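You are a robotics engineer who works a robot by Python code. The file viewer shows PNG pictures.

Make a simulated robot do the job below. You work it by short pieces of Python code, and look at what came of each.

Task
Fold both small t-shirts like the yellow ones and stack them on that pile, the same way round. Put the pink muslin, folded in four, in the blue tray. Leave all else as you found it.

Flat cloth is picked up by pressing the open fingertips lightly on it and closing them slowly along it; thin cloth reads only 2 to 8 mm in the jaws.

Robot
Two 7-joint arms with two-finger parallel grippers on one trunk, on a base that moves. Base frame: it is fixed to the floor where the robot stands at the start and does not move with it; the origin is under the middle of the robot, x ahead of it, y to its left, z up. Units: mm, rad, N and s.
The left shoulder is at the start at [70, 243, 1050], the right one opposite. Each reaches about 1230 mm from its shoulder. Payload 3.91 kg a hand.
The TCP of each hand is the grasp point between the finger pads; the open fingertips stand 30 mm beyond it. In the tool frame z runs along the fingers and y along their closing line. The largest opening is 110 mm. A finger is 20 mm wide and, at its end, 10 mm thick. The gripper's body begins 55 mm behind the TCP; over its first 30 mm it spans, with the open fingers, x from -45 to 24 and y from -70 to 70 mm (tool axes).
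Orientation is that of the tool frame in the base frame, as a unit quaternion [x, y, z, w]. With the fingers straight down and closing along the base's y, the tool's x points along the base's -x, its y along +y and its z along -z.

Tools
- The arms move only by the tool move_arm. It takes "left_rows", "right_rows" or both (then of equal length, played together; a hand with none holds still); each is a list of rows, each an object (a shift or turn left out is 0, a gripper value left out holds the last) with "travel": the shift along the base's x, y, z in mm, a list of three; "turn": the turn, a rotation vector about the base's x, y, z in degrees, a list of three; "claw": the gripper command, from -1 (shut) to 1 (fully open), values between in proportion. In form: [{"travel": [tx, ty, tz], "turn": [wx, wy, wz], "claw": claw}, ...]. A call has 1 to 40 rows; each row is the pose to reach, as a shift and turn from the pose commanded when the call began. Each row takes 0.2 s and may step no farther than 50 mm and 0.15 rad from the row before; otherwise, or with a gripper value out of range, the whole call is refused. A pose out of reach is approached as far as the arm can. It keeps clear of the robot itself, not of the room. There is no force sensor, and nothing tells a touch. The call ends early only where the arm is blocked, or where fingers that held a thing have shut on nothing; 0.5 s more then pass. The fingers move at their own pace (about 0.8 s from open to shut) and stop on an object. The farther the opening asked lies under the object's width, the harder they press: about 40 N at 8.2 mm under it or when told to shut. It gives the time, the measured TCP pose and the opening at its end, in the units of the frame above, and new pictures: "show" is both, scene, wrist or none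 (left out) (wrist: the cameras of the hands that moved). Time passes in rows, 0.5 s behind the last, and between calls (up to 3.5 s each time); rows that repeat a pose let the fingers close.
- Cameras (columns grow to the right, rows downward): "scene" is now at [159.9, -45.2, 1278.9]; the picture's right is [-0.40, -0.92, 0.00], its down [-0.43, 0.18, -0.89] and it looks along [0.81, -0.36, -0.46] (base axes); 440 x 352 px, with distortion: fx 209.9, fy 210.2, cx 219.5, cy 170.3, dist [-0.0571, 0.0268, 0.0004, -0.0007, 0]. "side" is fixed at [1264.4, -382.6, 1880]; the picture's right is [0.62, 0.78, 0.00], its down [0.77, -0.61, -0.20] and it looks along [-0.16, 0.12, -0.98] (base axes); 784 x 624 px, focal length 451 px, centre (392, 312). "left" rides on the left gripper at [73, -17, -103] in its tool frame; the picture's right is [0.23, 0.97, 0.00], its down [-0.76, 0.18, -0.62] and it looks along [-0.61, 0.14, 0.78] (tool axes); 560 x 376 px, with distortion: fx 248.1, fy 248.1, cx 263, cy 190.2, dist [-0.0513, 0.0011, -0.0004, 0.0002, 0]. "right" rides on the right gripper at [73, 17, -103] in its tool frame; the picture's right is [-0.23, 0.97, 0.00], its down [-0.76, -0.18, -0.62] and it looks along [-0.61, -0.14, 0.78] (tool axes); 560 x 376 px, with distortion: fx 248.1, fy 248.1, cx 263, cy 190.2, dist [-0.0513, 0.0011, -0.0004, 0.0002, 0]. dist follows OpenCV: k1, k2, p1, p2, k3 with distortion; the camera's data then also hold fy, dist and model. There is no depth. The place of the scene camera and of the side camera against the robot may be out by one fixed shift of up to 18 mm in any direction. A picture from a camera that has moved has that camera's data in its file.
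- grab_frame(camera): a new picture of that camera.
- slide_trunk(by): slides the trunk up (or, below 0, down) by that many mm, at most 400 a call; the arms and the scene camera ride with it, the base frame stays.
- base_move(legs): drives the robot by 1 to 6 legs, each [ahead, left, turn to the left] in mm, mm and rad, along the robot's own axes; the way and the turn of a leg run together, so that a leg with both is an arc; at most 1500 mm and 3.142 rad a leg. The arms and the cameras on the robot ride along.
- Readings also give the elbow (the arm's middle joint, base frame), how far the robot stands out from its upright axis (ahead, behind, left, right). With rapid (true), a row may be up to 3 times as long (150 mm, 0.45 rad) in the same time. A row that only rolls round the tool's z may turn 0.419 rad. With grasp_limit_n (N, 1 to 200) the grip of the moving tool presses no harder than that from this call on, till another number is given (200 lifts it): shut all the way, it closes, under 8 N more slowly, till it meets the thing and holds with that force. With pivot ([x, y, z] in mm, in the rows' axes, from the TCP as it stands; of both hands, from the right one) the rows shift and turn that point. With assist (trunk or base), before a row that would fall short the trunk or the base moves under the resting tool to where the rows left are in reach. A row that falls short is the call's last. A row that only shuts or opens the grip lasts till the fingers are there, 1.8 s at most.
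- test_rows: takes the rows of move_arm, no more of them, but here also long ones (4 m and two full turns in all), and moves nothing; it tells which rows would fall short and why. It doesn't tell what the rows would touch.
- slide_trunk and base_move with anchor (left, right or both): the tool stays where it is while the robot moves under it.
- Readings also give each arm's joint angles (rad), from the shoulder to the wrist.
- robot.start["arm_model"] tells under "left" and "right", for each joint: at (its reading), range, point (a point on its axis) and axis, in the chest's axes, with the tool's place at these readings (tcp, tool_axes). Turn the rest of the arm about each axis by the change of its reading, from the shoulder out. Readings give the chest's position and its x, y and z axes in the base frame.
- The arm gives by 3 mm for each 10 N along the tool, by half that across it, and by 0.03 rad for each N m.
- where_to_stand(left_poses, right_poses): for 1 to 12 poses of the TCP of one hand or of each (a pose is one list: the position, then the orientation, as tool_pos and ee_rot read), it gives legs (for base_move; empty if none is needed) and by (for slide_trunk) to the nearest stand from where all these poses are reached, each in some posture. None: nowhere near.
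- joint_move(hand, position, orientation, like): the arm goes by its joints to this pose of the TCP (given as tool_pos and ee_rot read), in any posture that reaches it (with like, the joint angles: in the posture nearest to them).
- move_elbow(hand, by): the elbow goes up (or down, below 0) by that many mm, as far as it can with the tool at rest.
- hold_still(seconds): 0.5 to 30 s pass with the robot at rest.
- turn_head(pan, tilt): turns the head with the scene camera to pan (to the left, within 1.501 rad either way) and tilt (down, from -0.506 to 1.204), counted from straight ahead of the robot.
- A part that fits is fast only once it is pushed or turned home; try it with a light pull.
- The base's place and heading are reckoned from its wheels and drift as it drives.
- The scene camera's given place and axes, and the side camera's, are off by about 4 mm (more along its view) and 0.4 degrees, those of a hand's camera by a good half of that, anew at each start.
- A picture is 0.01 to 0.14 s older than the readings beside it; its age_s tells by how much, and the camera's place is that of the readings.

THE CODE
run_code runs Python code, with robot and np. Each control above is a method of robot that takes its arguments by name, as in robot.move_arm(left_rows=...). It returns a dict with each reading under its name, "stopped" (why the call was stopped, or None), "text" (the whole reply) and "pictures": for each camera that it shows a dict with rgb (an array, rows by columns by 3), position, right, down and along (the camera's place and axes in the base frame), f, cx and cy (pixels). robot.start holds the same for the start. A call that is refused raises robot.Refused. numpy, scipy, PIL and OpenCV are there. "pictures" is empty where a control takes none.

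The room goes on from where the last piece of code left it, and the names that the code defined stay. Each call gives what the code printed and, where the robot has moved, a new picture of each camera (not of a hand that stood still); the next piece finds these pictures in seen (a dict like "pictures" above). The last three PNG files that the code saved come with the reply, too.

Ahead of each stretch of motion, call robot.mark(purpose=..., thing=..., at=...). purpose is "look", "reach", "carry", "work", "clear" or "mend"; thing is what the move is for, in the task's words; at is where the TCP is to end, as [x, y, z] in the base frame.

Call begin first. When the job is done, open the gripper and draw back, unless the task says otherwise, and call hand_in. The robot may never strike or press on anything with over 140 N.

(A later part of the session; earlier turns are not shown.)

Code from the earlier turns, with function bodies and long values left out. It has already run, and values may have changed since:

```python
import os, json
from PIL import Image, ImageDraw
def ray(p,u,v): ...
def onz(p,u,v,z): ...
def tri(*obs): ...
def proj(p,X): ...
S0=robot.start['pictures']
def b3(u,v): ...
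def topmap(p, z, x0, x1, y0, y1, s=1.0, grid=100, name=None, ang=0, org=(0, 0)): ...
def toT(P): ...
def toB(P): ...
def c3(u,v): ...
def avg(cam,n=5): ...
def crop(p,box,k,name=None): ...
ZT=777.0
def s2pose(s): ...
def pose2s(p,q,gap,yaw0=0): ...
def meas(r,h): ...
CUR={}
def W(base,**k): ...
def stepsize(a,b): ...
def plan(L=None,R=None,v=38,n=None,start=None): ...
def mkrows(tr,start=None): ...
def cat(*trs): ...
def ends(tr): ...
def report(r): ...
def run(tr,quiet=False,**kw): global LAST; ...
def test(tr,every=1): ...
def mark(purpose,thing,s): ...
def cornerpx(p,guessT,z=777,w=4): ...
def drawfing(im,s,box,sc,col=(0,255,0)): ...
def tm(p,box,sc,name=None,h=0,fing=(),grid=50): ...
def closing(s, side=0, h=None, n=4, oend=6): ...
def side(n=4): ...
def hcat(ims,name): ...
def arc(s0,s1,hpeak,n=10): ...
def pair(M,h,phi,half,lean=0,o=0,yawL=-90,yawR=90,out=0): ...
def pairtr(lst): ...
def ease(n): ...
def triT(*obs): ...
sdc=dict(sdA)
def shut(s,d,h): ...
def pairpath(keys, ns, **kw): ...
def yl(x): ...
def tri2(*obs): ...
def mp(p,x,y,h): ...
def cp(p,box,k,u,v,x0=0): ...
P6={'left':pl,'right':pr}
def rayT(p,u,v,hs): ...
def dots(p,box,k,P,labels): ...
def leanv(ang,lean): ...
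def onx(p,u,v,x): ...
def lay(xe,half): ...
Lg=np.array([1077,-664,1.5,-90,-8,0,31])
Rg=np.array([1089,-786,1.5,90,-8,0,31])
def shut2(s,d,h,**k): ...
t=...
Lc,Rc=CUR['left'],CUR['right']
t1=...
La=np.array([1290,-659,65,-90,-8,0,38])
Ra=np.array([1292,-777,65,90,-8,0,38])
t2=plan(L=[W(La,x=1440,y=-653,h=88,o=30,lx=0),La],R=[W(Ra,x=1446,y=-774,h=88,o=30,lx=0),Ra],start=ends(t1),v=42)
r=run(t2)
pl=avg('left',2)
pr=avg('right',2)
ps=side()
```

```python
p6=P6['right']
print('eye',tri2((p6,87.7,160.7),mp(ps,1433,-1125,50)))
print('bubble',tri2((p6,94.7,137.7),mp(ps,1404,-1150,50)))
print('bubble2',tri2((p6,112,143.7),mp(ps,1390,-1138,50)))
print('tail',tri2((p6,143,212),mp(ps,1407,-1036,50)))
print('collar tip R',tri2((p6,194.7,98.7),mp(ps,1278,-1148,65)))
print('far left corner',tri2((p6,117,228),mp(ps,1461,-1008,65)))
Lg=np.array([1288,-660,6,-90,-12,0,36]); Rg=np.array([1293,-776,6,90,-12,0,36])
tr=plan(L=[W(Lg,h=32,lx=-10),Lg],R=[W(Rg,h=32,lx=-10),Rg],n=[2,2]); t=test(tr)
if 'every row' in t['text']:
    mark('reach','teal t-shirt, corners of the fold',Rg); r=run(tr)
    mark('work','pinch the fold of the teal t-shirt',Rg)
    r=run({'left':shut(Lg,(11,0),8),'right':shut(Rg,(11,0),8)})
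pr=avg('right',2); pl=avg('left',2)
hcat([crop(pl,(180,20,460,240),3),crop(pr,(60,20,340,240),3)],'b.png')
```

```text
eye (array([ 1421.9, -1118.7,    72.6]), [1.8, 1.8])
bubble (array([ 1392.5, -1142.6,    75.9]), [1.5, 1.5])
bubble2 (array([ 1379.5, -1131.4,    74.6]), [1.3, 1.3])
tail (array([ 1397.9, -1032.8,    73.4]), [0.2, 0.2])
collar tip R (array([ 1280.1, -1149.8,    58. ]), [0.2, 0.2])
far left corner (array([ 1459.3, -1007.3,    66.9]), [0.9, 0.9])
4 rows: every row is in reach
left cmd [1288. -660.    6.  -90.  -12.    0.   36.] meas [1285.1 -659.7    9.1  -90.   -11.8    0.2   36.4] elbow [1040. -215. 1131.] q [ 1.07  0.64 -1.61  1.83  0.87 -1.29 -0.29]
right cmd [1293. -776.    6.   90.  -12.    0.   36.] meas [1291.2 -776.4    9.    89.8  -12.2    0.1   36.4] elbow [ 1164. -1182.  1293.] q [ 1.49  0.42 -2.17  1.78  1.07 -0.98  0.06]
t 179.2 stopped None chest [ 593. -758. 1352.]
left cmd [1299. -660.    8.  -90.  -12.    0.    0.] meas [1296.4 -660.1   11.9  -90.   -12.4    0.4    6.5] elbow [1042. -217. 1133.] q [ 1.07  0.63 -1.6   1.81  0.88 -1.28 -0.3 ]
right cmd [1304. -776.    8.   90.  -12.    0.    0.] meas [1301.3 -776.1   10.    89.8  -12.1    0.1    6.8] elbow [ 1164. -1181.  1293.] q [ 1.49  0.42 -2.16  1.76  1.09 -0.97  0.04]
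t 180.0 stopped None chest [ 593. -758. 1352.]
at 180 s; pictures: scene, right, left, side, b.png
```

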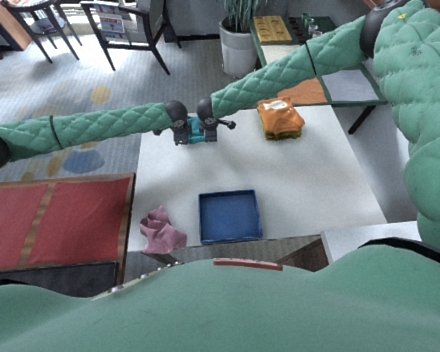

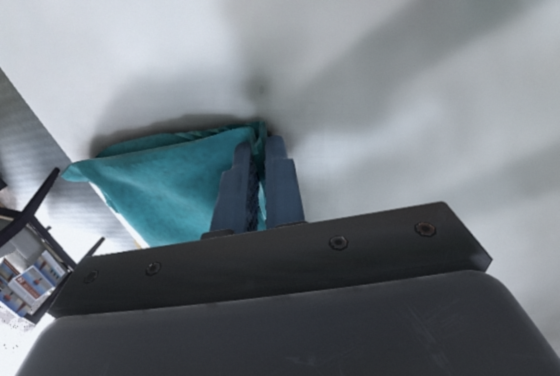

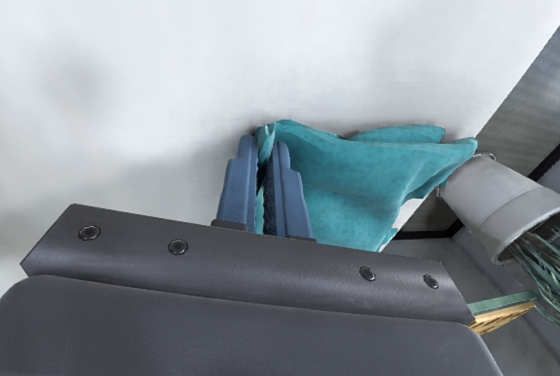

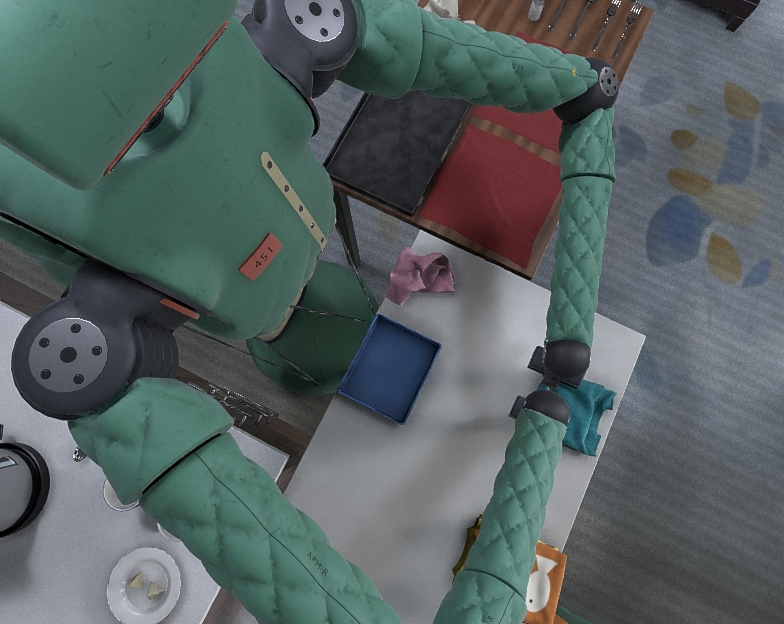

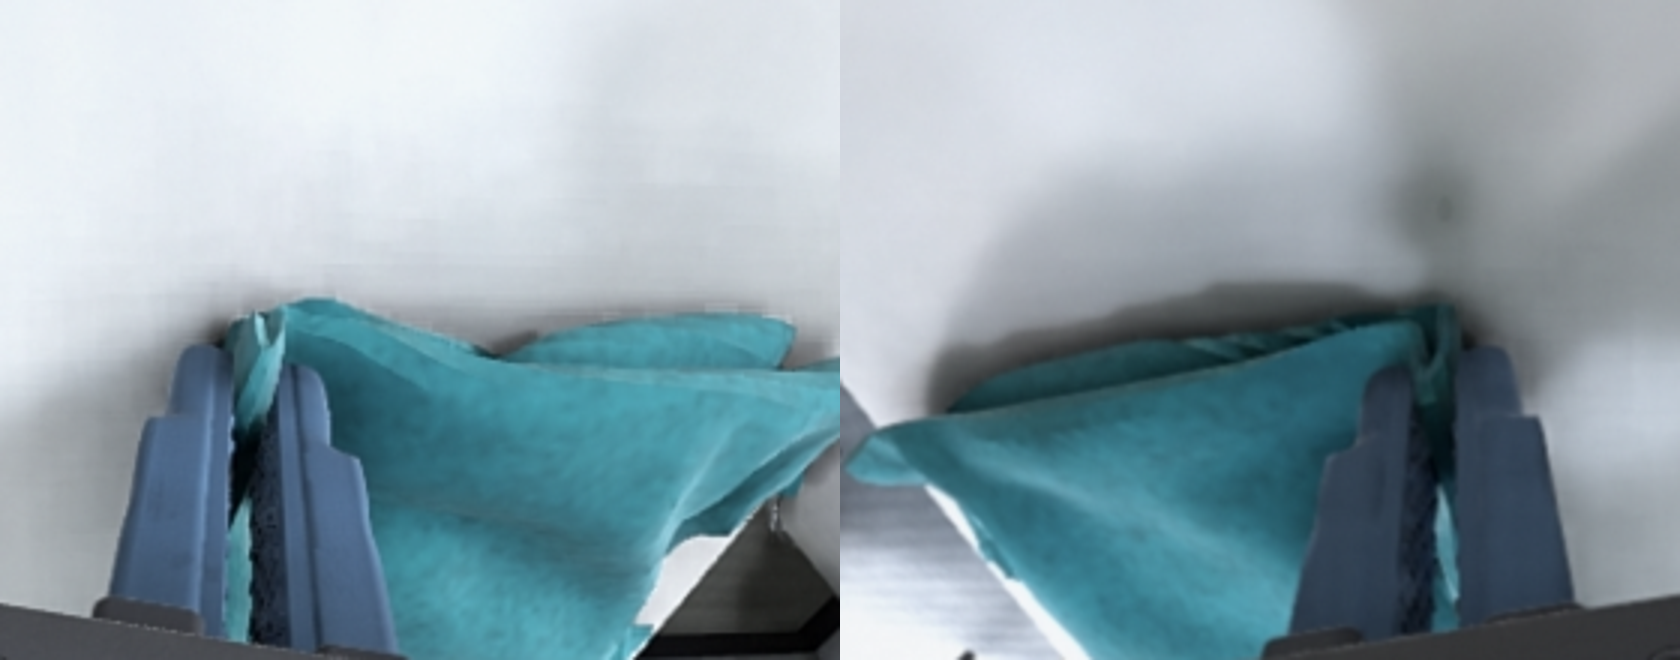

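```python
tr=pairpath([[1301.5,-718,8,2.5,58,-12,0],[1312,-718,80,2.5,58,-8,0],[1335,-730,195,3,58.5,0,0],[1290,-860,255,4,58.5,0,0],[1222,-1100,255,4.5,58.5,0,0]],[3,4,5,9])
t=test(tr)
if 'every row' in t['text']:
    mark('carry','folded teal t-shirt to the pile',tr['right'][-1]); r=run(tr)
pl=avg('left',2); pr=avg('right',2); sc=avg('scene')
hcat([tm(pl,(1170,1510,-1230,-970),2.5,h=68,grid=20),tm(pr,(1170,1510,-1230,-970),2.5,h=68,grid=20)],'a.png')
crop(sc,(235,50,365,190),7,'b.png')
```

```text
21 rows: every row is in reach
left cmd [ 1217.4 -1041.7   255.    -85.5     0.      0.      0. ] meas [ 1215.3 -1043.2   254.6   -85.5     0.1    -0.1     6.5] elbow [1172. -540. 1217.] q [ 1.31  0.   -1.48  1.63  1.31 -1.67  0.08]
right cmd [ 1226.6 -1158.3   255.     94.5     0.      0.      0. ] meas [ 1225.2 -1160.1   255.1    94.3     0.2    -0.3     6.5] elbow [  875. -1493.  1404.] q [ 1.91  1.22 -2.16  2.09  1.53 -1.28 -0.78]
t 186.1 stopped None chest [ 594. -766. 1351.]
at 186 s; pictures: scene, right, left, side, a.png, b.png
```

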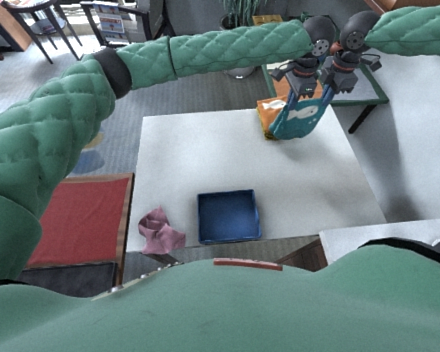

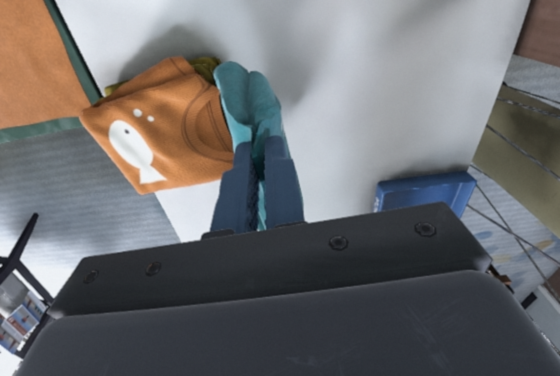

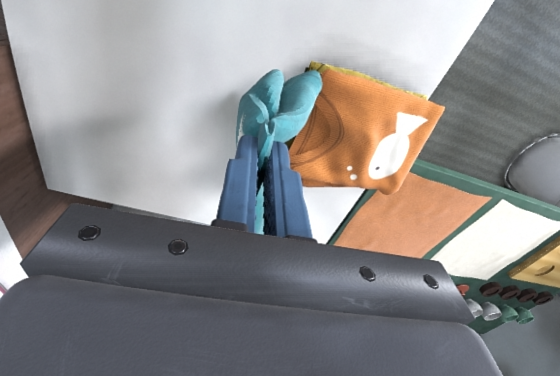

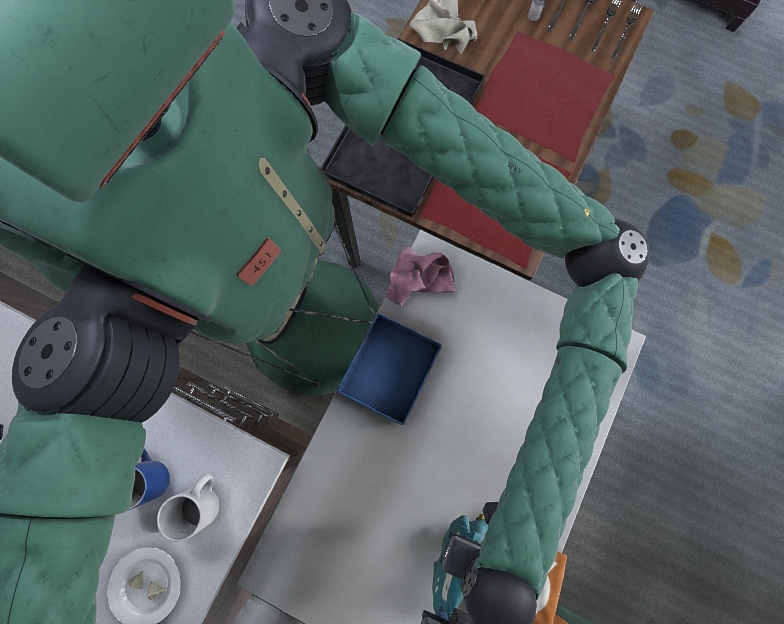

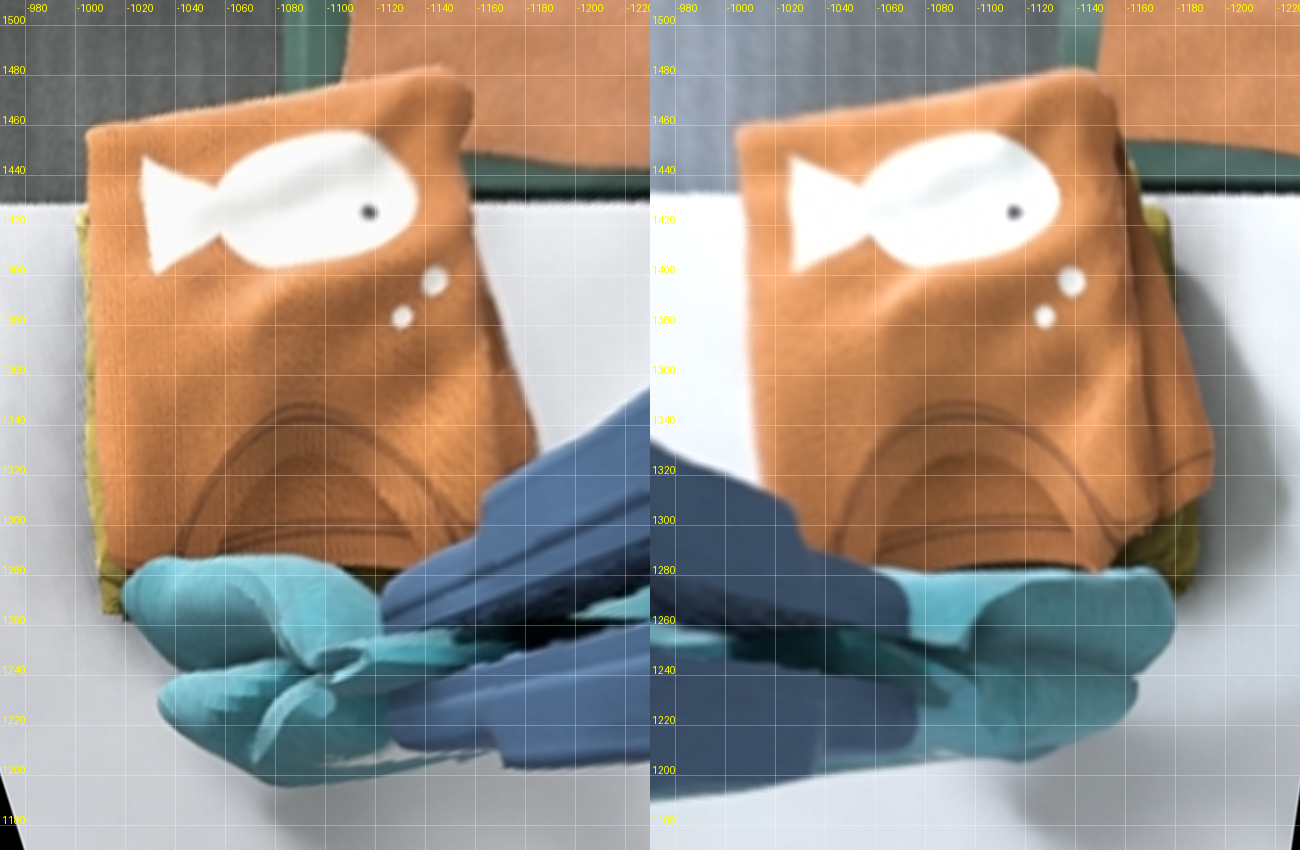

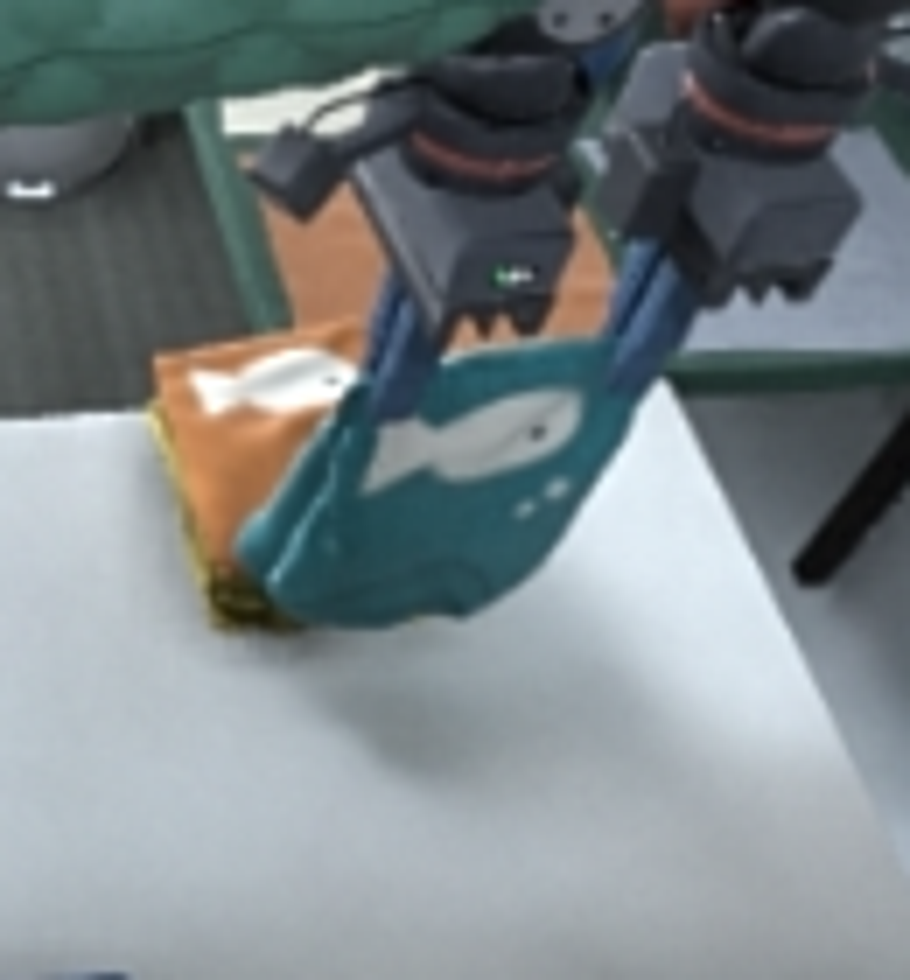

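```python
keys=[[1222,-1100,255,4.5,58.5,0,0]]+[[x,yl(x),h,4.5,58.5,ln,0] for x,h,ln in [(1221,219,0),(1288,217,2),(1345,200,7),(1395,158,11),(1427,112,14),(1437,89,15)]]
tr=pairpath(keys,[2,3,2,3,2,2])
t=test(tr)
if 'every row' in t['text']:
    mark('carry','lay the teal t-shirt on the pile',tr['right'][-1]); r=run(tr)
pl=avg('left',2); pr=avg('right',2)
ps=side(); hcat([tm(ps,(1200,1510,-1230,-970),2.6,h=85,grid=20),crop(avg('scene'),(245,80,320,150),9)],'a.png')
hcat([tm(pl,(1200,1510,-1230,-970),2.6,h=85,grid=20),tm(pr,(1200,1510,-1230,-970),2.6,h=85,grid=20)],'b.png')
```

```text
14 rows: every row is in reach
left cmd [ 1432.4 -1025.5    89.    -85.5    15.      1.2     0. ] meas [ 1430.9 -1026.8    88.7   -85.6    14.8     1.2     6.5] elbow [1139. -656. 1175.] q [ 1.21 -0.21 -1.45  0.7   1.4  -1.57 -0.62]
right cmd [ 1441.6 -1142.2    89.     94.5    15.      1.2     0. ] meas [ 1440.5 -1143.2    88.9    94.4    14.7     1.1     6.5] elbow [ 1085. -1330.  1325.] q [ 1.54  0.74 -2.06  1.29  1.82 -1.3  -1.15]
t 191.2 stopped None chest [ 598. -765. 1353.]
at 191 s; pictures: scene, right, left, side, a.png, b.png
```

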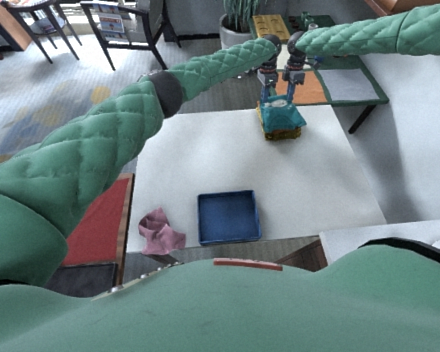

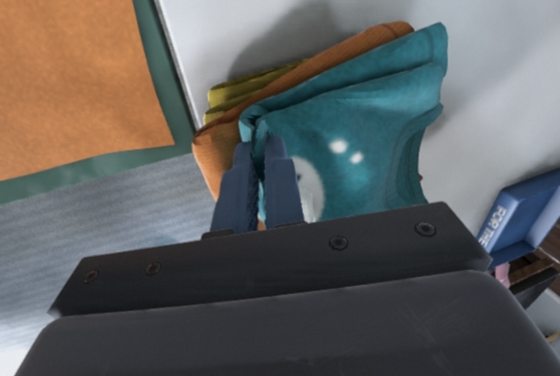

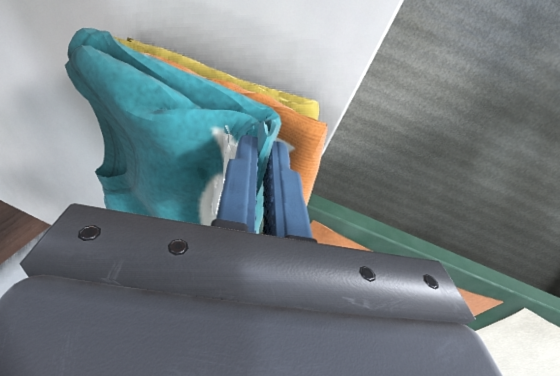

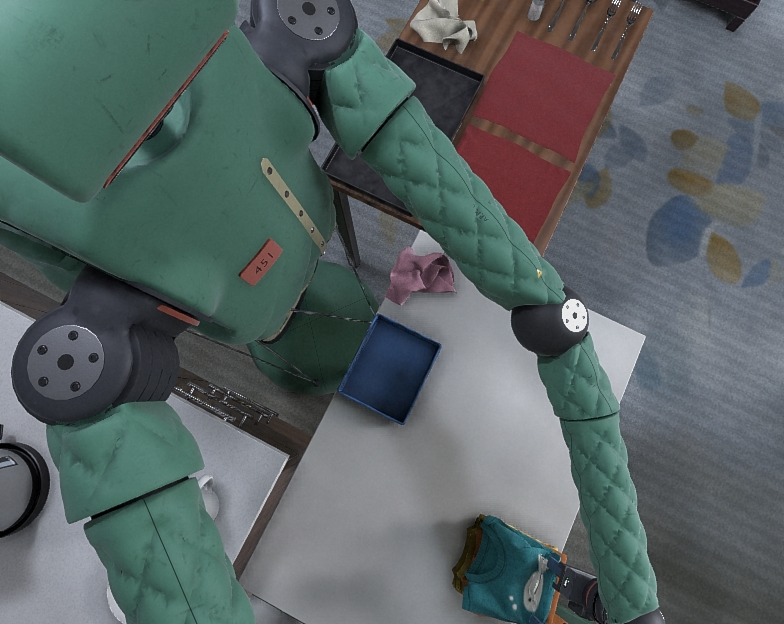

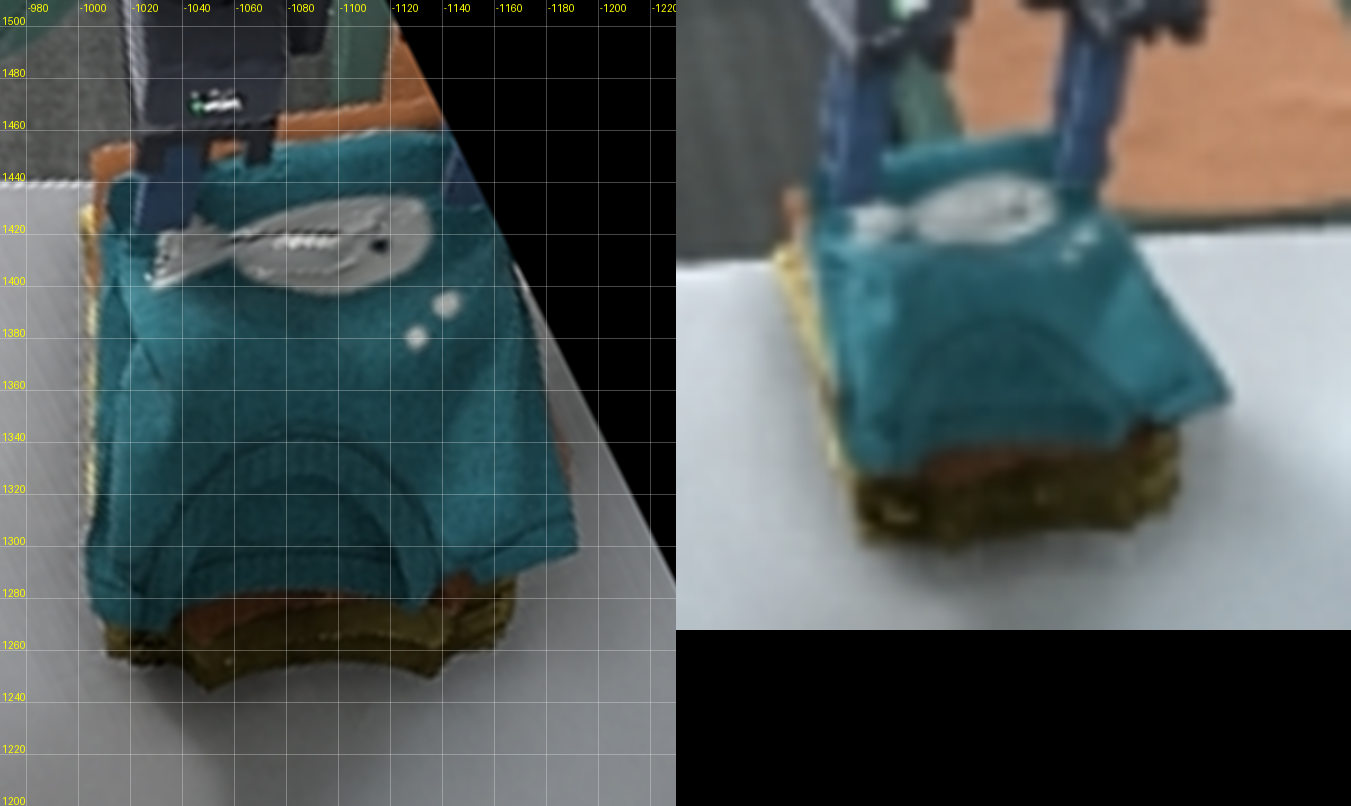

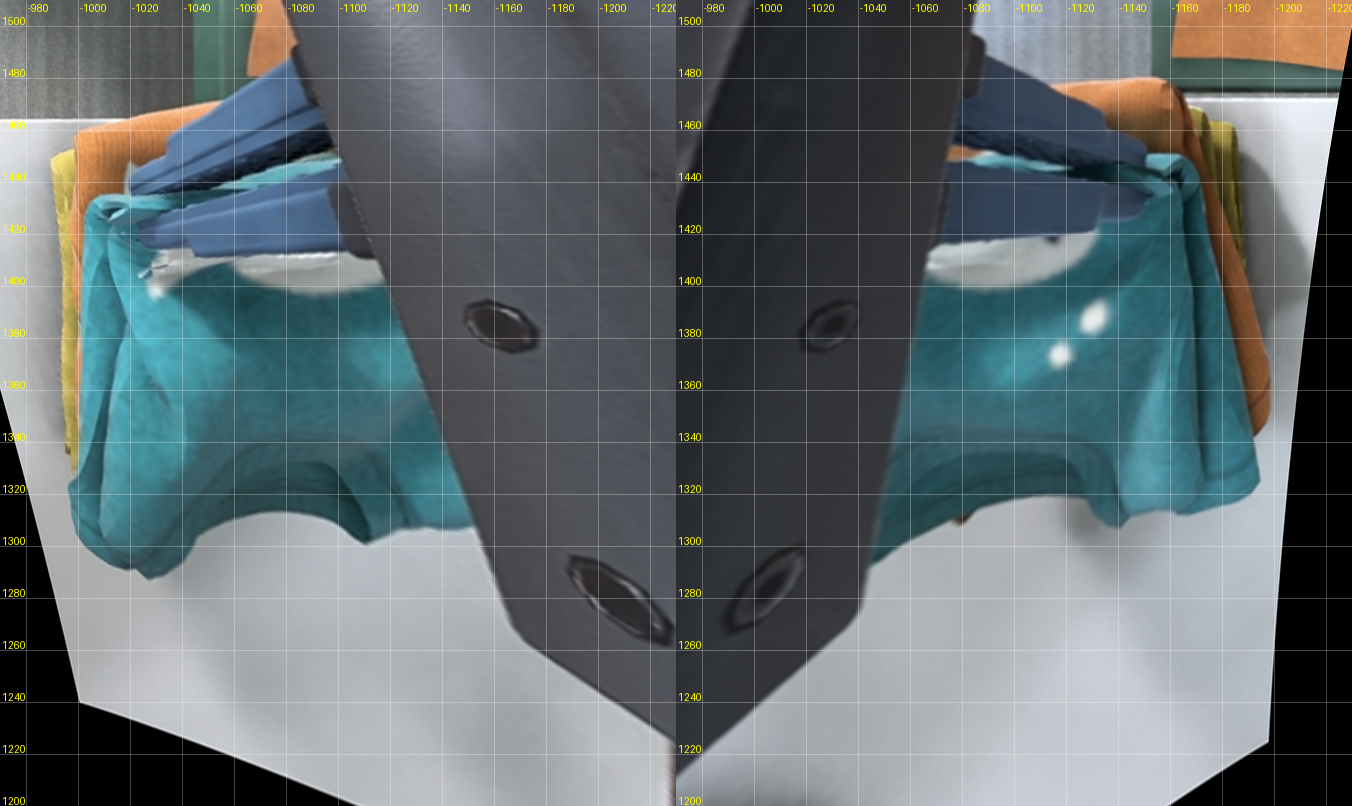

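```python
MB=(810,1030,-690,-470)
hcat([tm(sdc,MB,3.6,h=20,grid=20),tm(avg('scene',10),MB,3.6,h=20,grid=20)],'a.png')
print(os.listdir('pics')[:40])
```

```text
['294_right.json', '147_right.json', '171_side.png', '424_side.png', '001_scene.png', '178_left.png', '021_right.json', '183_side.png', '014_left.png', '374_scene.json', '482_scene.json', '321_scene.png', '090_side.json', '462_right.json', '345_side.png', '486_scene.json', '107_side.json', '403_right.json', '479_scene.png', '282_side.json', '083_left.json', '450_side.json', '060_side.png', '093_right.json', '328_left.png', '378_side.json', '442_left.png', '196_side.json', '263_right.png', '001_right.png', '200_side.png', '104_right.json', '251_left.json', '248_scene.png', '396_side.png', '152_left.json', '263_left.json', '350_right.json', '305_right.json', '083_right.json']
at 191 s; pictures: a.png
```

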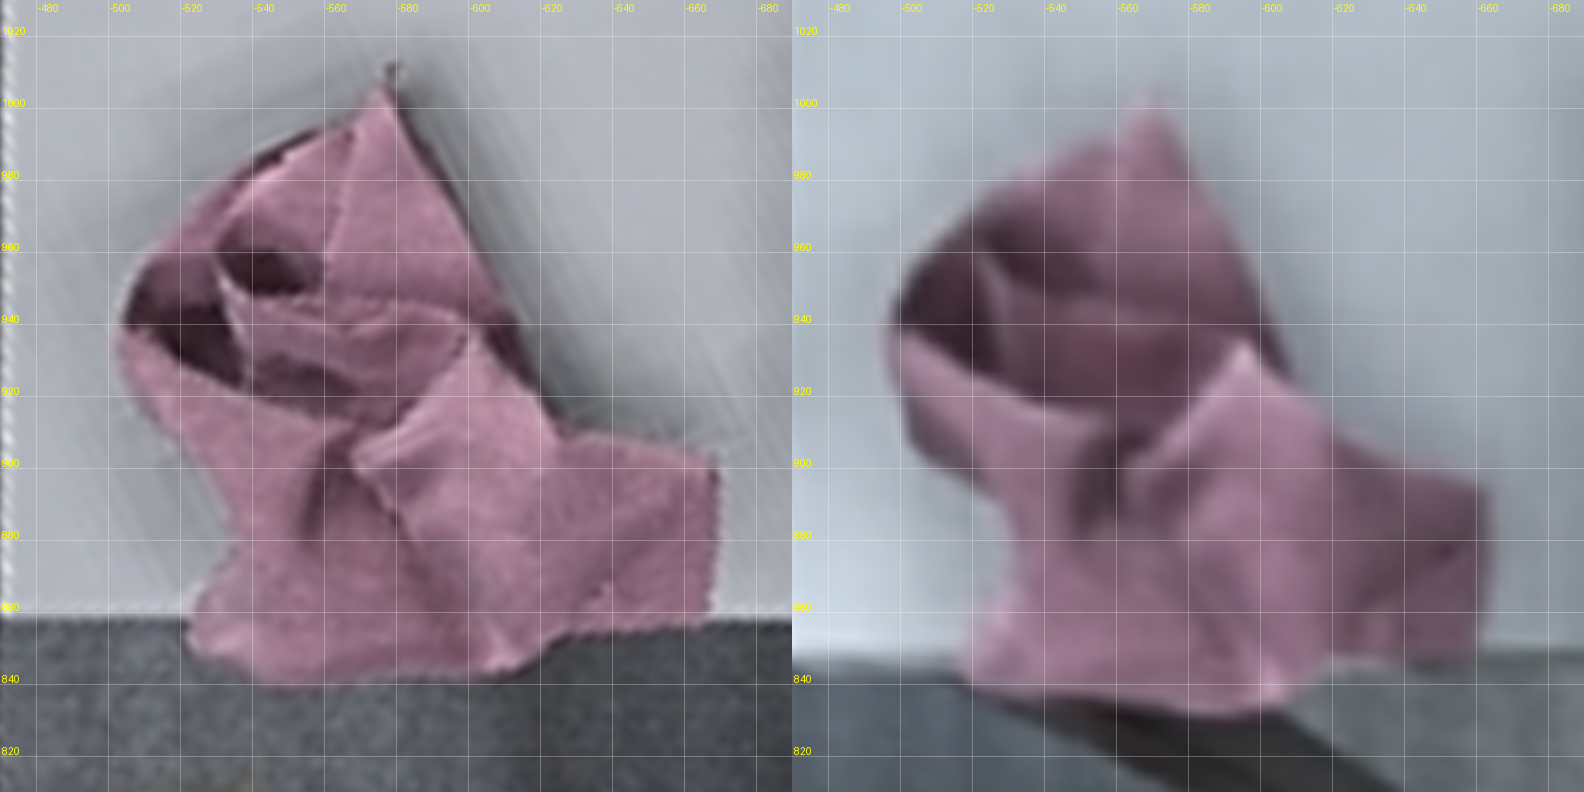

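```python
import glob
print(open(sorted(glob.glob('pics/*_left.json'))[3]).read()[:700])
```

```text
{"position": [1371.3, 30.9, 1392.8], "right": [-0.6344, 0.773, 0.0035], "down": [0.6062, 0.4945, 0.6228], "along": [0.4798, 0.3972, -0.7824], "f": 248.1, "cx": 263.0, "cy": 190.2, "fy": 248.1, "dist": [-0.0513, 0.0011, -0.0004, 0.0002, 0], "model": "radial", "age_s": 0.039}
at 191 s; pictures: none, as the robot has not moved
```

```python
cands=[]; X=toB([925,-580,ZT+25]); lastpos=[]
for f in sorted(glob.glob('pics/*_left.json')+glob.glob('pics/*_right.json')):
    p=json.load(open(f)); uv,z=proj(p,X); u,v=uv[0]; d=np.linalg.norm(X-np.array(p['position']))
    if z[0]>0.5*d and 0<u<560 and -30<v<215:
        if any(np.linalg.norm(np.array(p['position'])-q)<6 for q in lastpos): continue
        lastpos.append(np.array(p['position'])); cands.append((d,f,u,v))
cands.sort()
def load(f):
    p=json.load(open(f)); p['rgb']=np.array(Image.open(f[:-4]+'png').convert('RGB')); return p
for c in cands[:14]: print(np.round(c[0]),c[1],round(c[2]),round(c[3]),(toT(json.load(open(c[1]))['position'])-[0,0,ZT]).round())
ims=[]
for d,f,u,v in cands[:12]:
    w=int(248*130/d); im=Image.fromarray(load(f)['rgb']).crop((int(u-w),int(v-w),int(u+w),int(v+w))).resize((380,380),Image.BICUBIC); ImageDraw.Draw(im).text((3,3),f,fill=(255,255,0)); ims.append(im)
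big=Image.new('RGB',(380*4,380*3))
for i,im in enumerate(ims): big.paste(im,(380*(i%4),380*(i//4)))
big.save('a.png')
```

```text
595.0 pics/010_left.json 243 28 [ 869. -553.  616.]
632.0 pics/426_right.json 538 126 [1482. -847.  161.]
660.0 pics/313_left.json 86 -22 [1252. -547.  597.]
748.0 pics/311_right.json 419 133 [1252. -934.  597.]
750.0 pics/244_right.json 419 129 [1252. -930.  602.]
790.0 pics/288_right.json 94 69 [1307. -811.  676.]
803.0 pics/256_right.json 398 121 [1232. -934.  677.]
809.0 pics/010_right.json 493 85 [  658. -1073.   608.]
at 191 s; pictures: a.png
```

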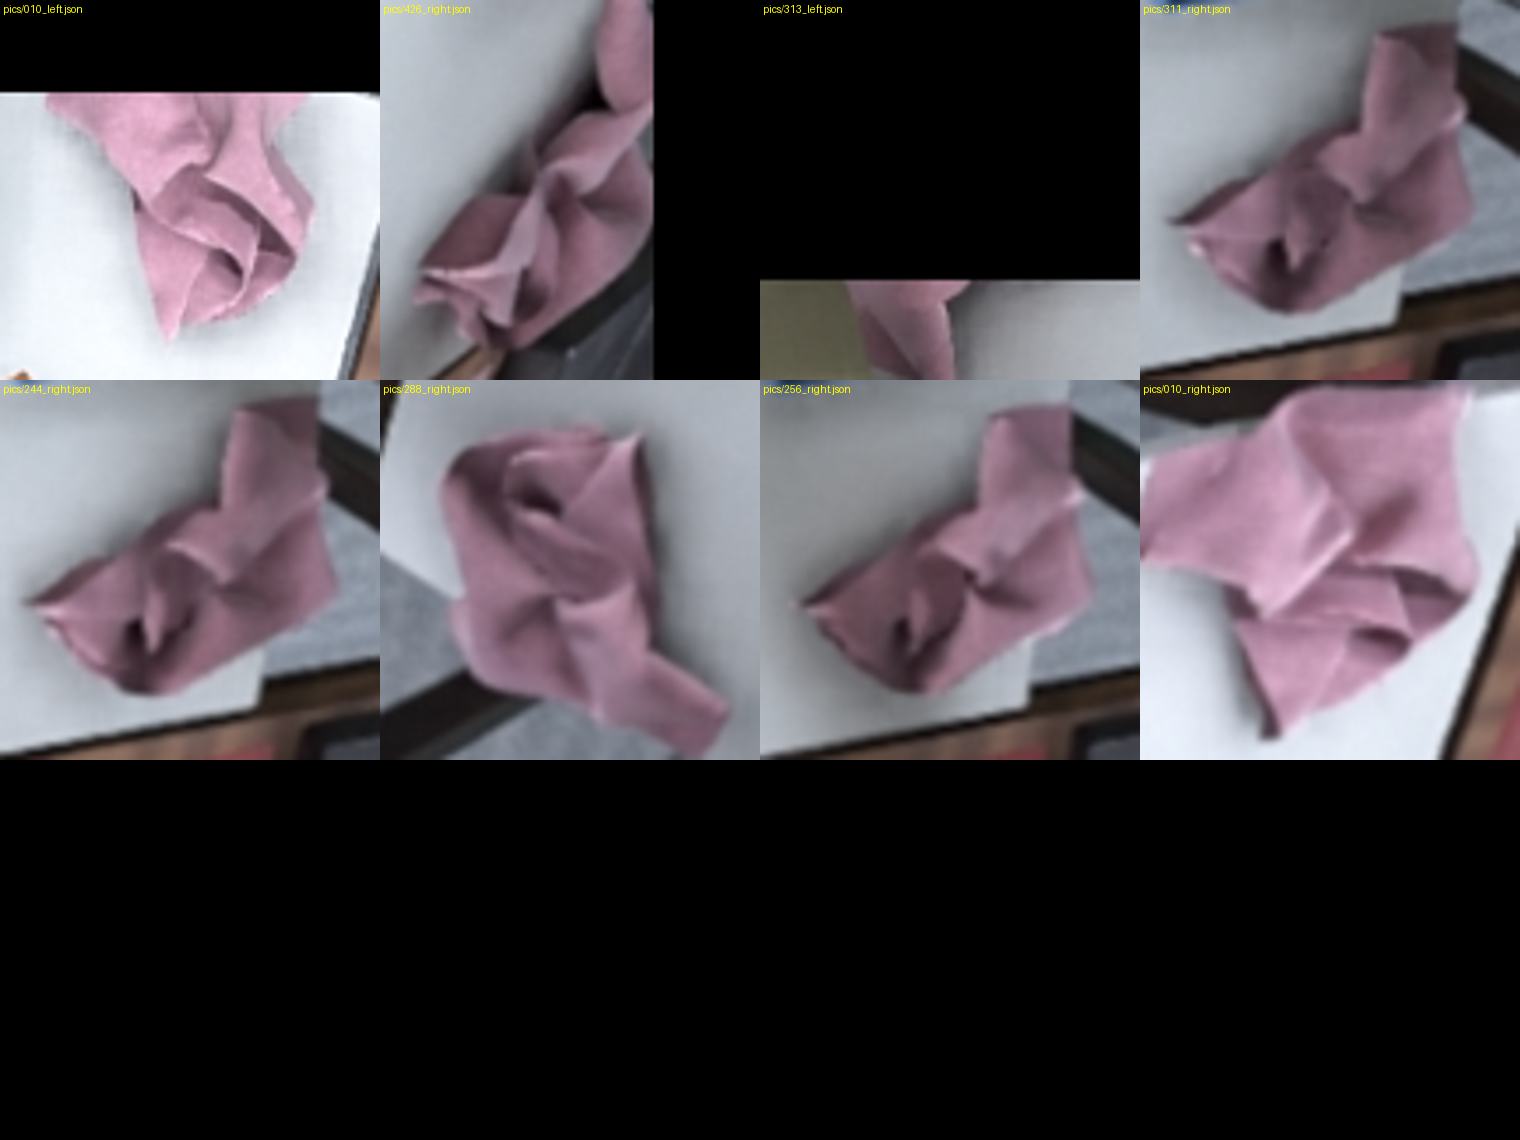

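```python
x0=1437
tr1=pairpath([[x0,yl(x0),89,4.5,58.5,15,0],[x0+3,yl(x0+3),89,4.5,58.5,12,16],[x0+12,yl(x0+12),90,4.5,58.5,7,30],[x0+30,yl(x0+30),97,4.5,58.5,0,32],[x0+35,yl(x0+35),138,4.5,58.5,-5,32]],[1,2,2,2])
La=np.array([945,-545,125,0,15,0,40]); Ra=np.array([925,-700,125,90,8,0,40])
tr2=plan(L=[[1400,-930,175,-72,-3,0,34],[1120,-620,160,-25,8,0,38],La],R=[[1420,-1075,185,92,-3,0,34],[1130,-810,165,90,5,0,38],Ra],start=ends(tr1),v=44)
t=test(cat(tr1,tr2))
if 'every row' in t['text']:
    mark('clear','teal t-shirt on the pile',tr1['right'][-1]); run(tr1,quiet=True)
    mark('reach','pink muslin',La); r=run(tr2)
    pl=avg('left',3); pr=avg('right',3); ps=side()
    hcat([tm(pl,MB,3.6,h=25,grid=20),tm(pr,MB,3.6,h=25,grid=20)],'a.png')
    hcat([crop(pl,(110,0,350,230),3),crop(pr,(150,0,450,230),3)],'b.png')
    hcat([tm(ps,(1200,1510,-1230,-970),2.6,h=85,grid=20),crop(avg('scene'),(245,75,320,150),9)],'c.png')
```

```text
26 rows: every row is in reach
left cmd [ 945. -545.  125.    0.   15.    0.   40.] meas [ 943.3 -544.   124.4    0.2   15.    -0.1   39.2] elbow [ 882.  -61. 1169.] q [ 0.92  1.04 -1.51  2.46  1.22 -1.56  1.4 ]
right cmd [ 925. -700.  125.   90.    8.    0.   40.] meas [ 923.4 -699.6  124.8   89.9    8.     0.    39.2] elbow [ 1183. -1111.  1287.] q [ 1.48  0.29 -2.07  2.35  1.24 -1.2   0.56]
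t 199.0 stopped None chest [ 592. -755. 1351.]
at 199 s; pictures: scene, right, left, side, a.png, b.png, c.png
```

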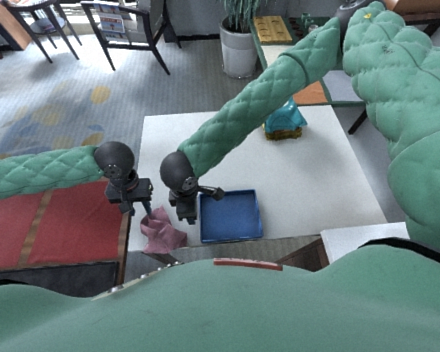

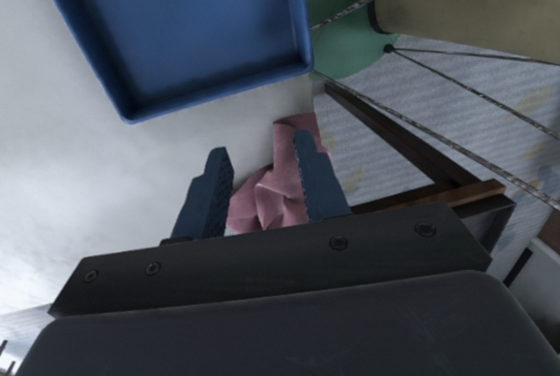

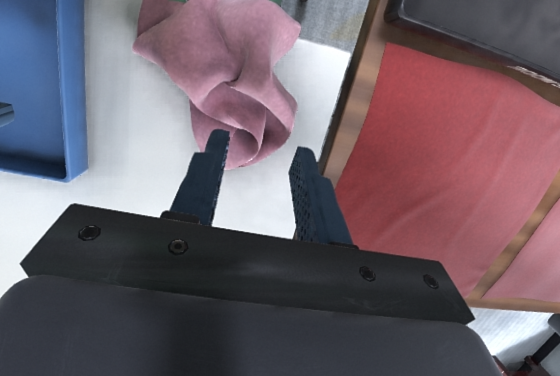

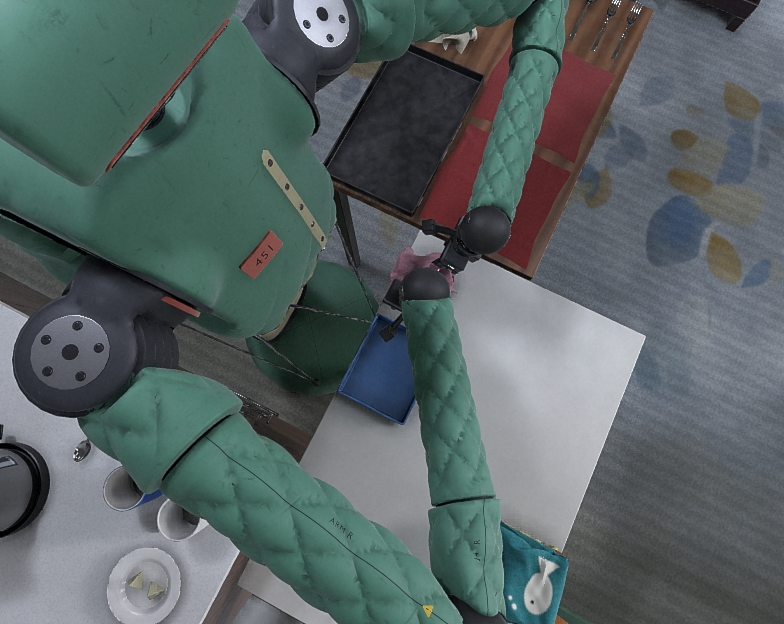

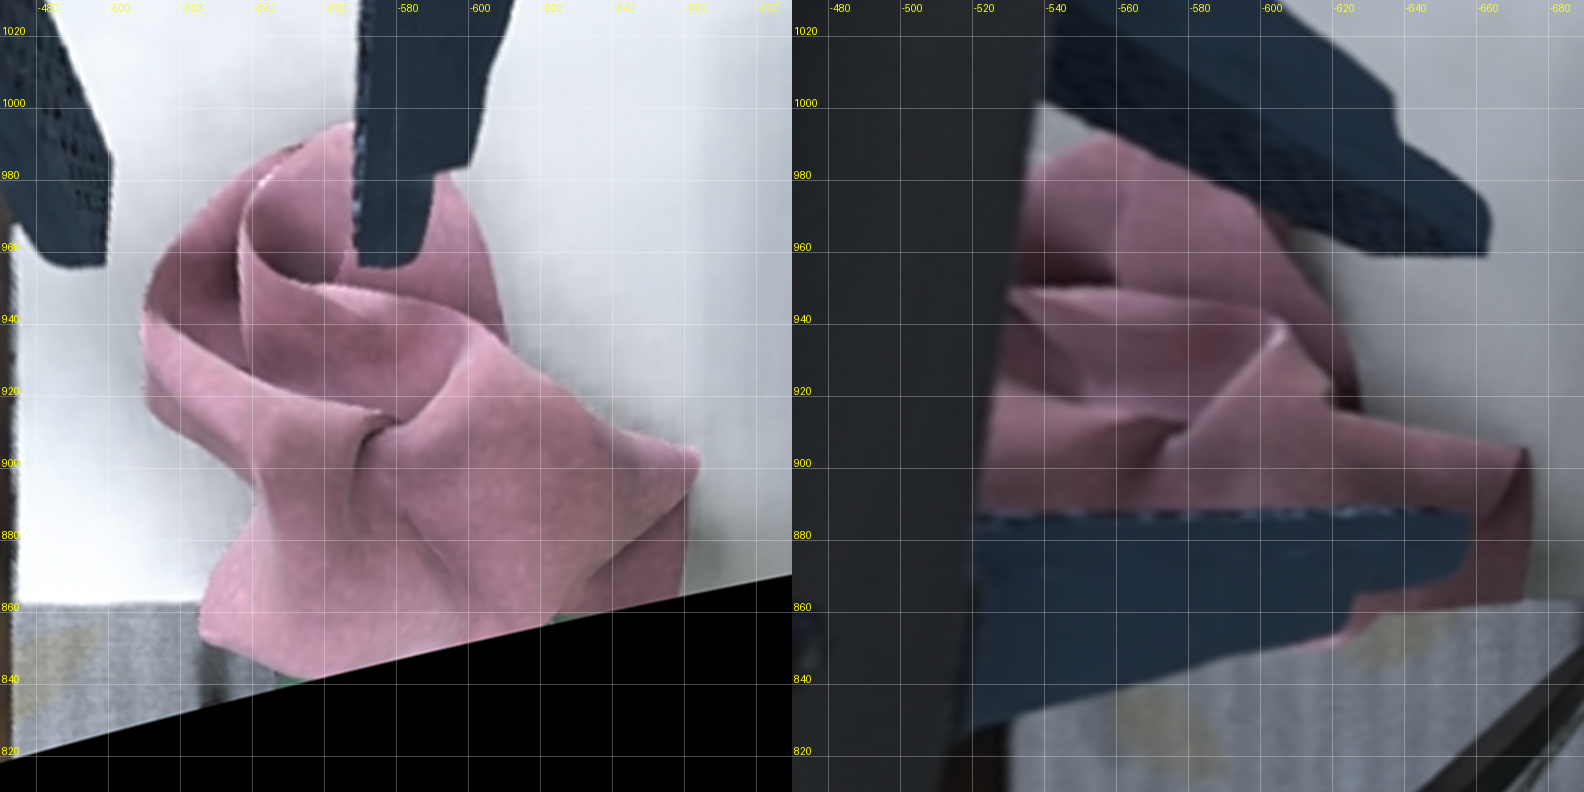

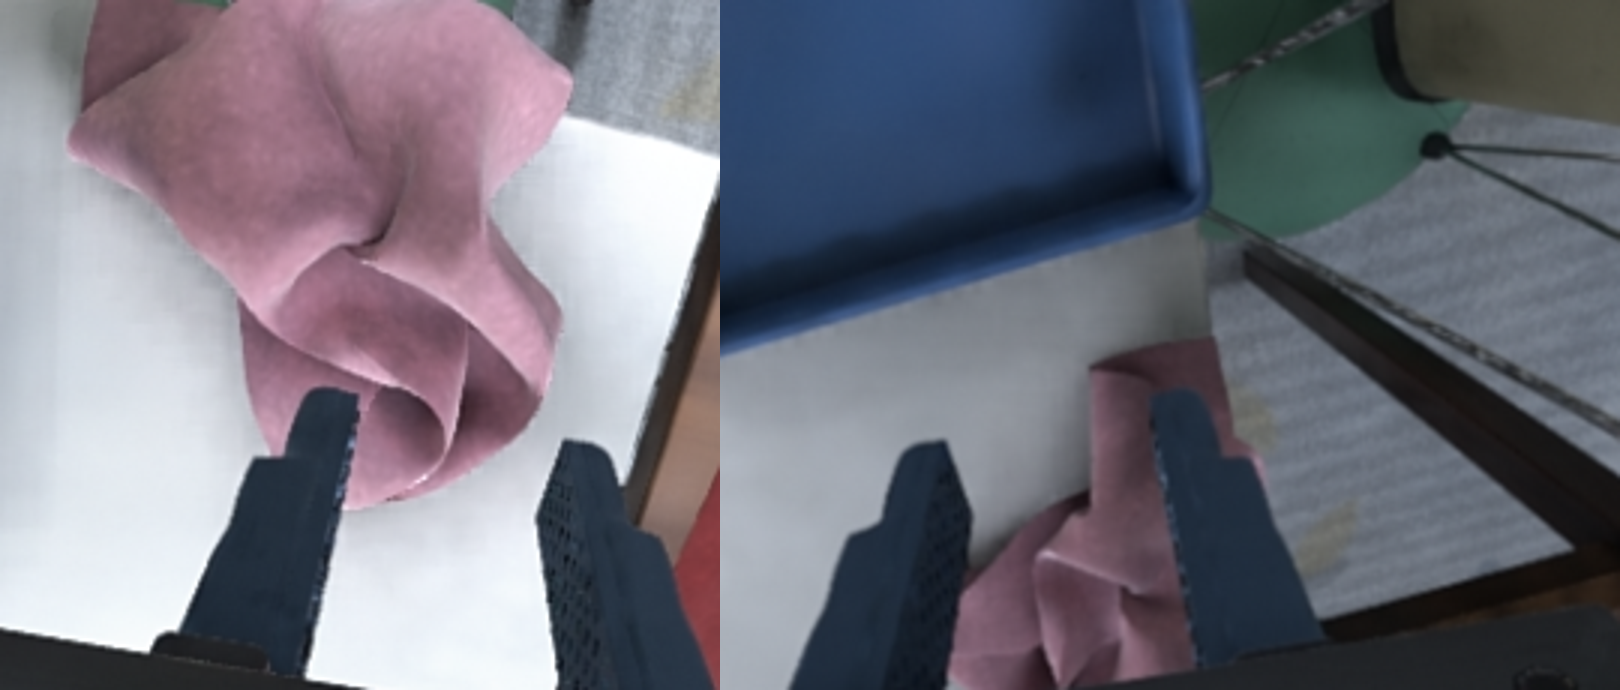

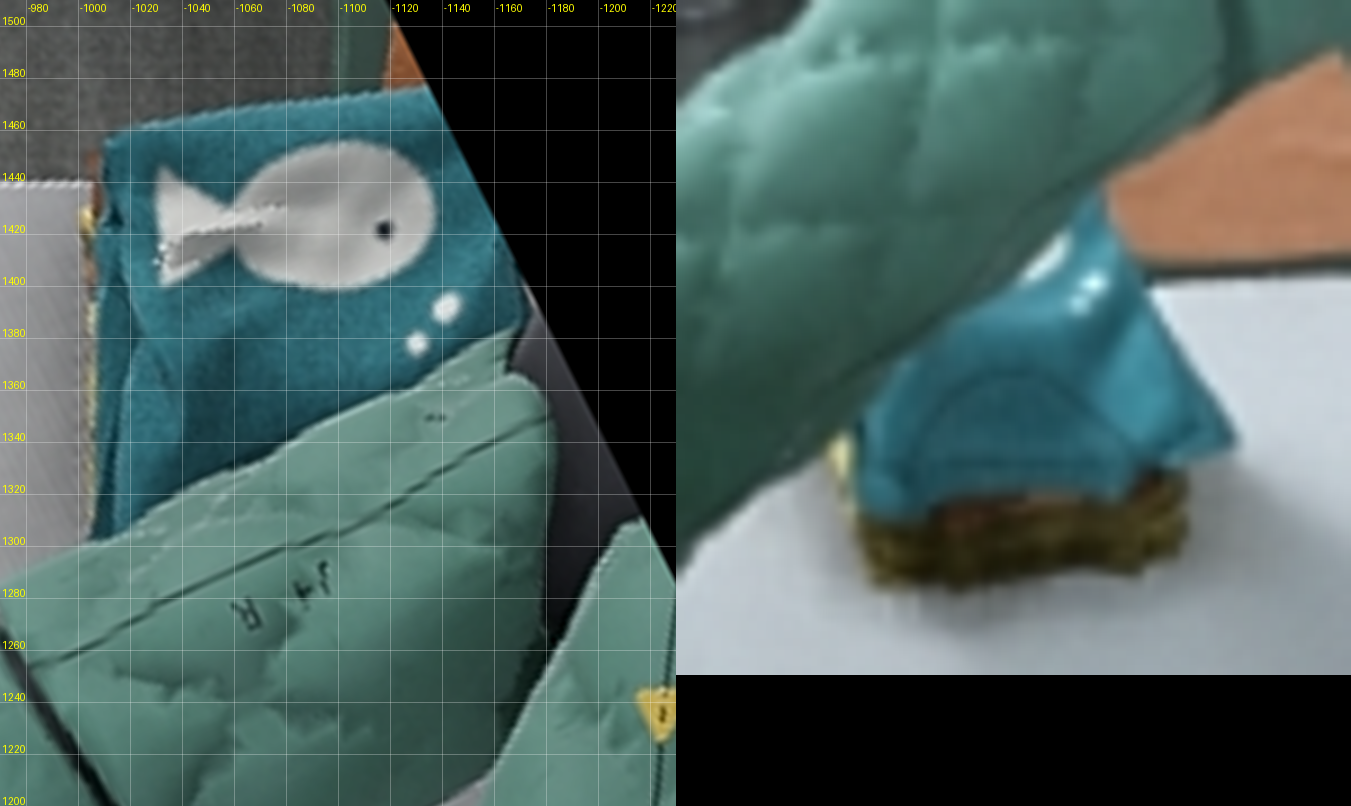

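```python
PM={'left':pl,'right':pr}
def findviews(XT,n=8,size=70):
    c=[]; X=toB([XT[0],XT[1],ZT+XT[2]]); lp=[]
    for f in sorted(glob.glob('pics/*_left.json')+glob.glob('pics/*_right.json')):
        p=json.load(open(f)); uv,z=proj(p,X); u,v=uv[0]; d=np.linalg.norm(X-np.array(p['position']))
        if z[0]>0.5*d and 0<u<560 and -5<v<215:
            if any(np.linalg.norm(np.array(p['position'])-q)<6 for q in lp): continue
            lp.append(np.array(p['position'])); c.append((d,f,u,v))
    c.sort(); big=Image.new('RGB',(400*4,400*2))
    for i,(d,f,u,v) in enumerate(c[:n]):
        w=int(248*size/d); im=Image.fromarray(load(f)['rgb']).crop((int(u-w),int(v-w),int(u+w),int(v+w))).resize((400,400),Image.BICUBIC); ImageDraw.Draw(im).text((3,3),f,fill=(255,255,0)); big.paste(im,(400*(i%4),400*(i//4)))
        print(round(d),f,round(u),round(v),(toT(json.load(open(f))['position'])-[0,0,ZT]).round())
    return big
findviews([995,-575,20]).save('a.png')
crop(S0['scene'],(130,155,195,200),16,'b.png')
```

```text
129 pics/338_left.json 48 95 [1023. -529.  137.]
267 pics/492_left.json 218 165 [ 908. -562.  272.]
318 pics/495_right.json 220 213 [ 925. -773.  258.]
575 pics/426_right.json 513 143 [1482. -847.  161.]
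610 pics/010_left.json 240 64 [ 869. -553.  616.]
727 pics/311_right.json 390 139 [1252. -934.  597.]
729 pics/244_right.json 390 135 [1252. -930.  602.]
764 pics/288_right.json 102 43 [1307. -811.  676.]
at 199 s; pictures: a.png, b.png
```

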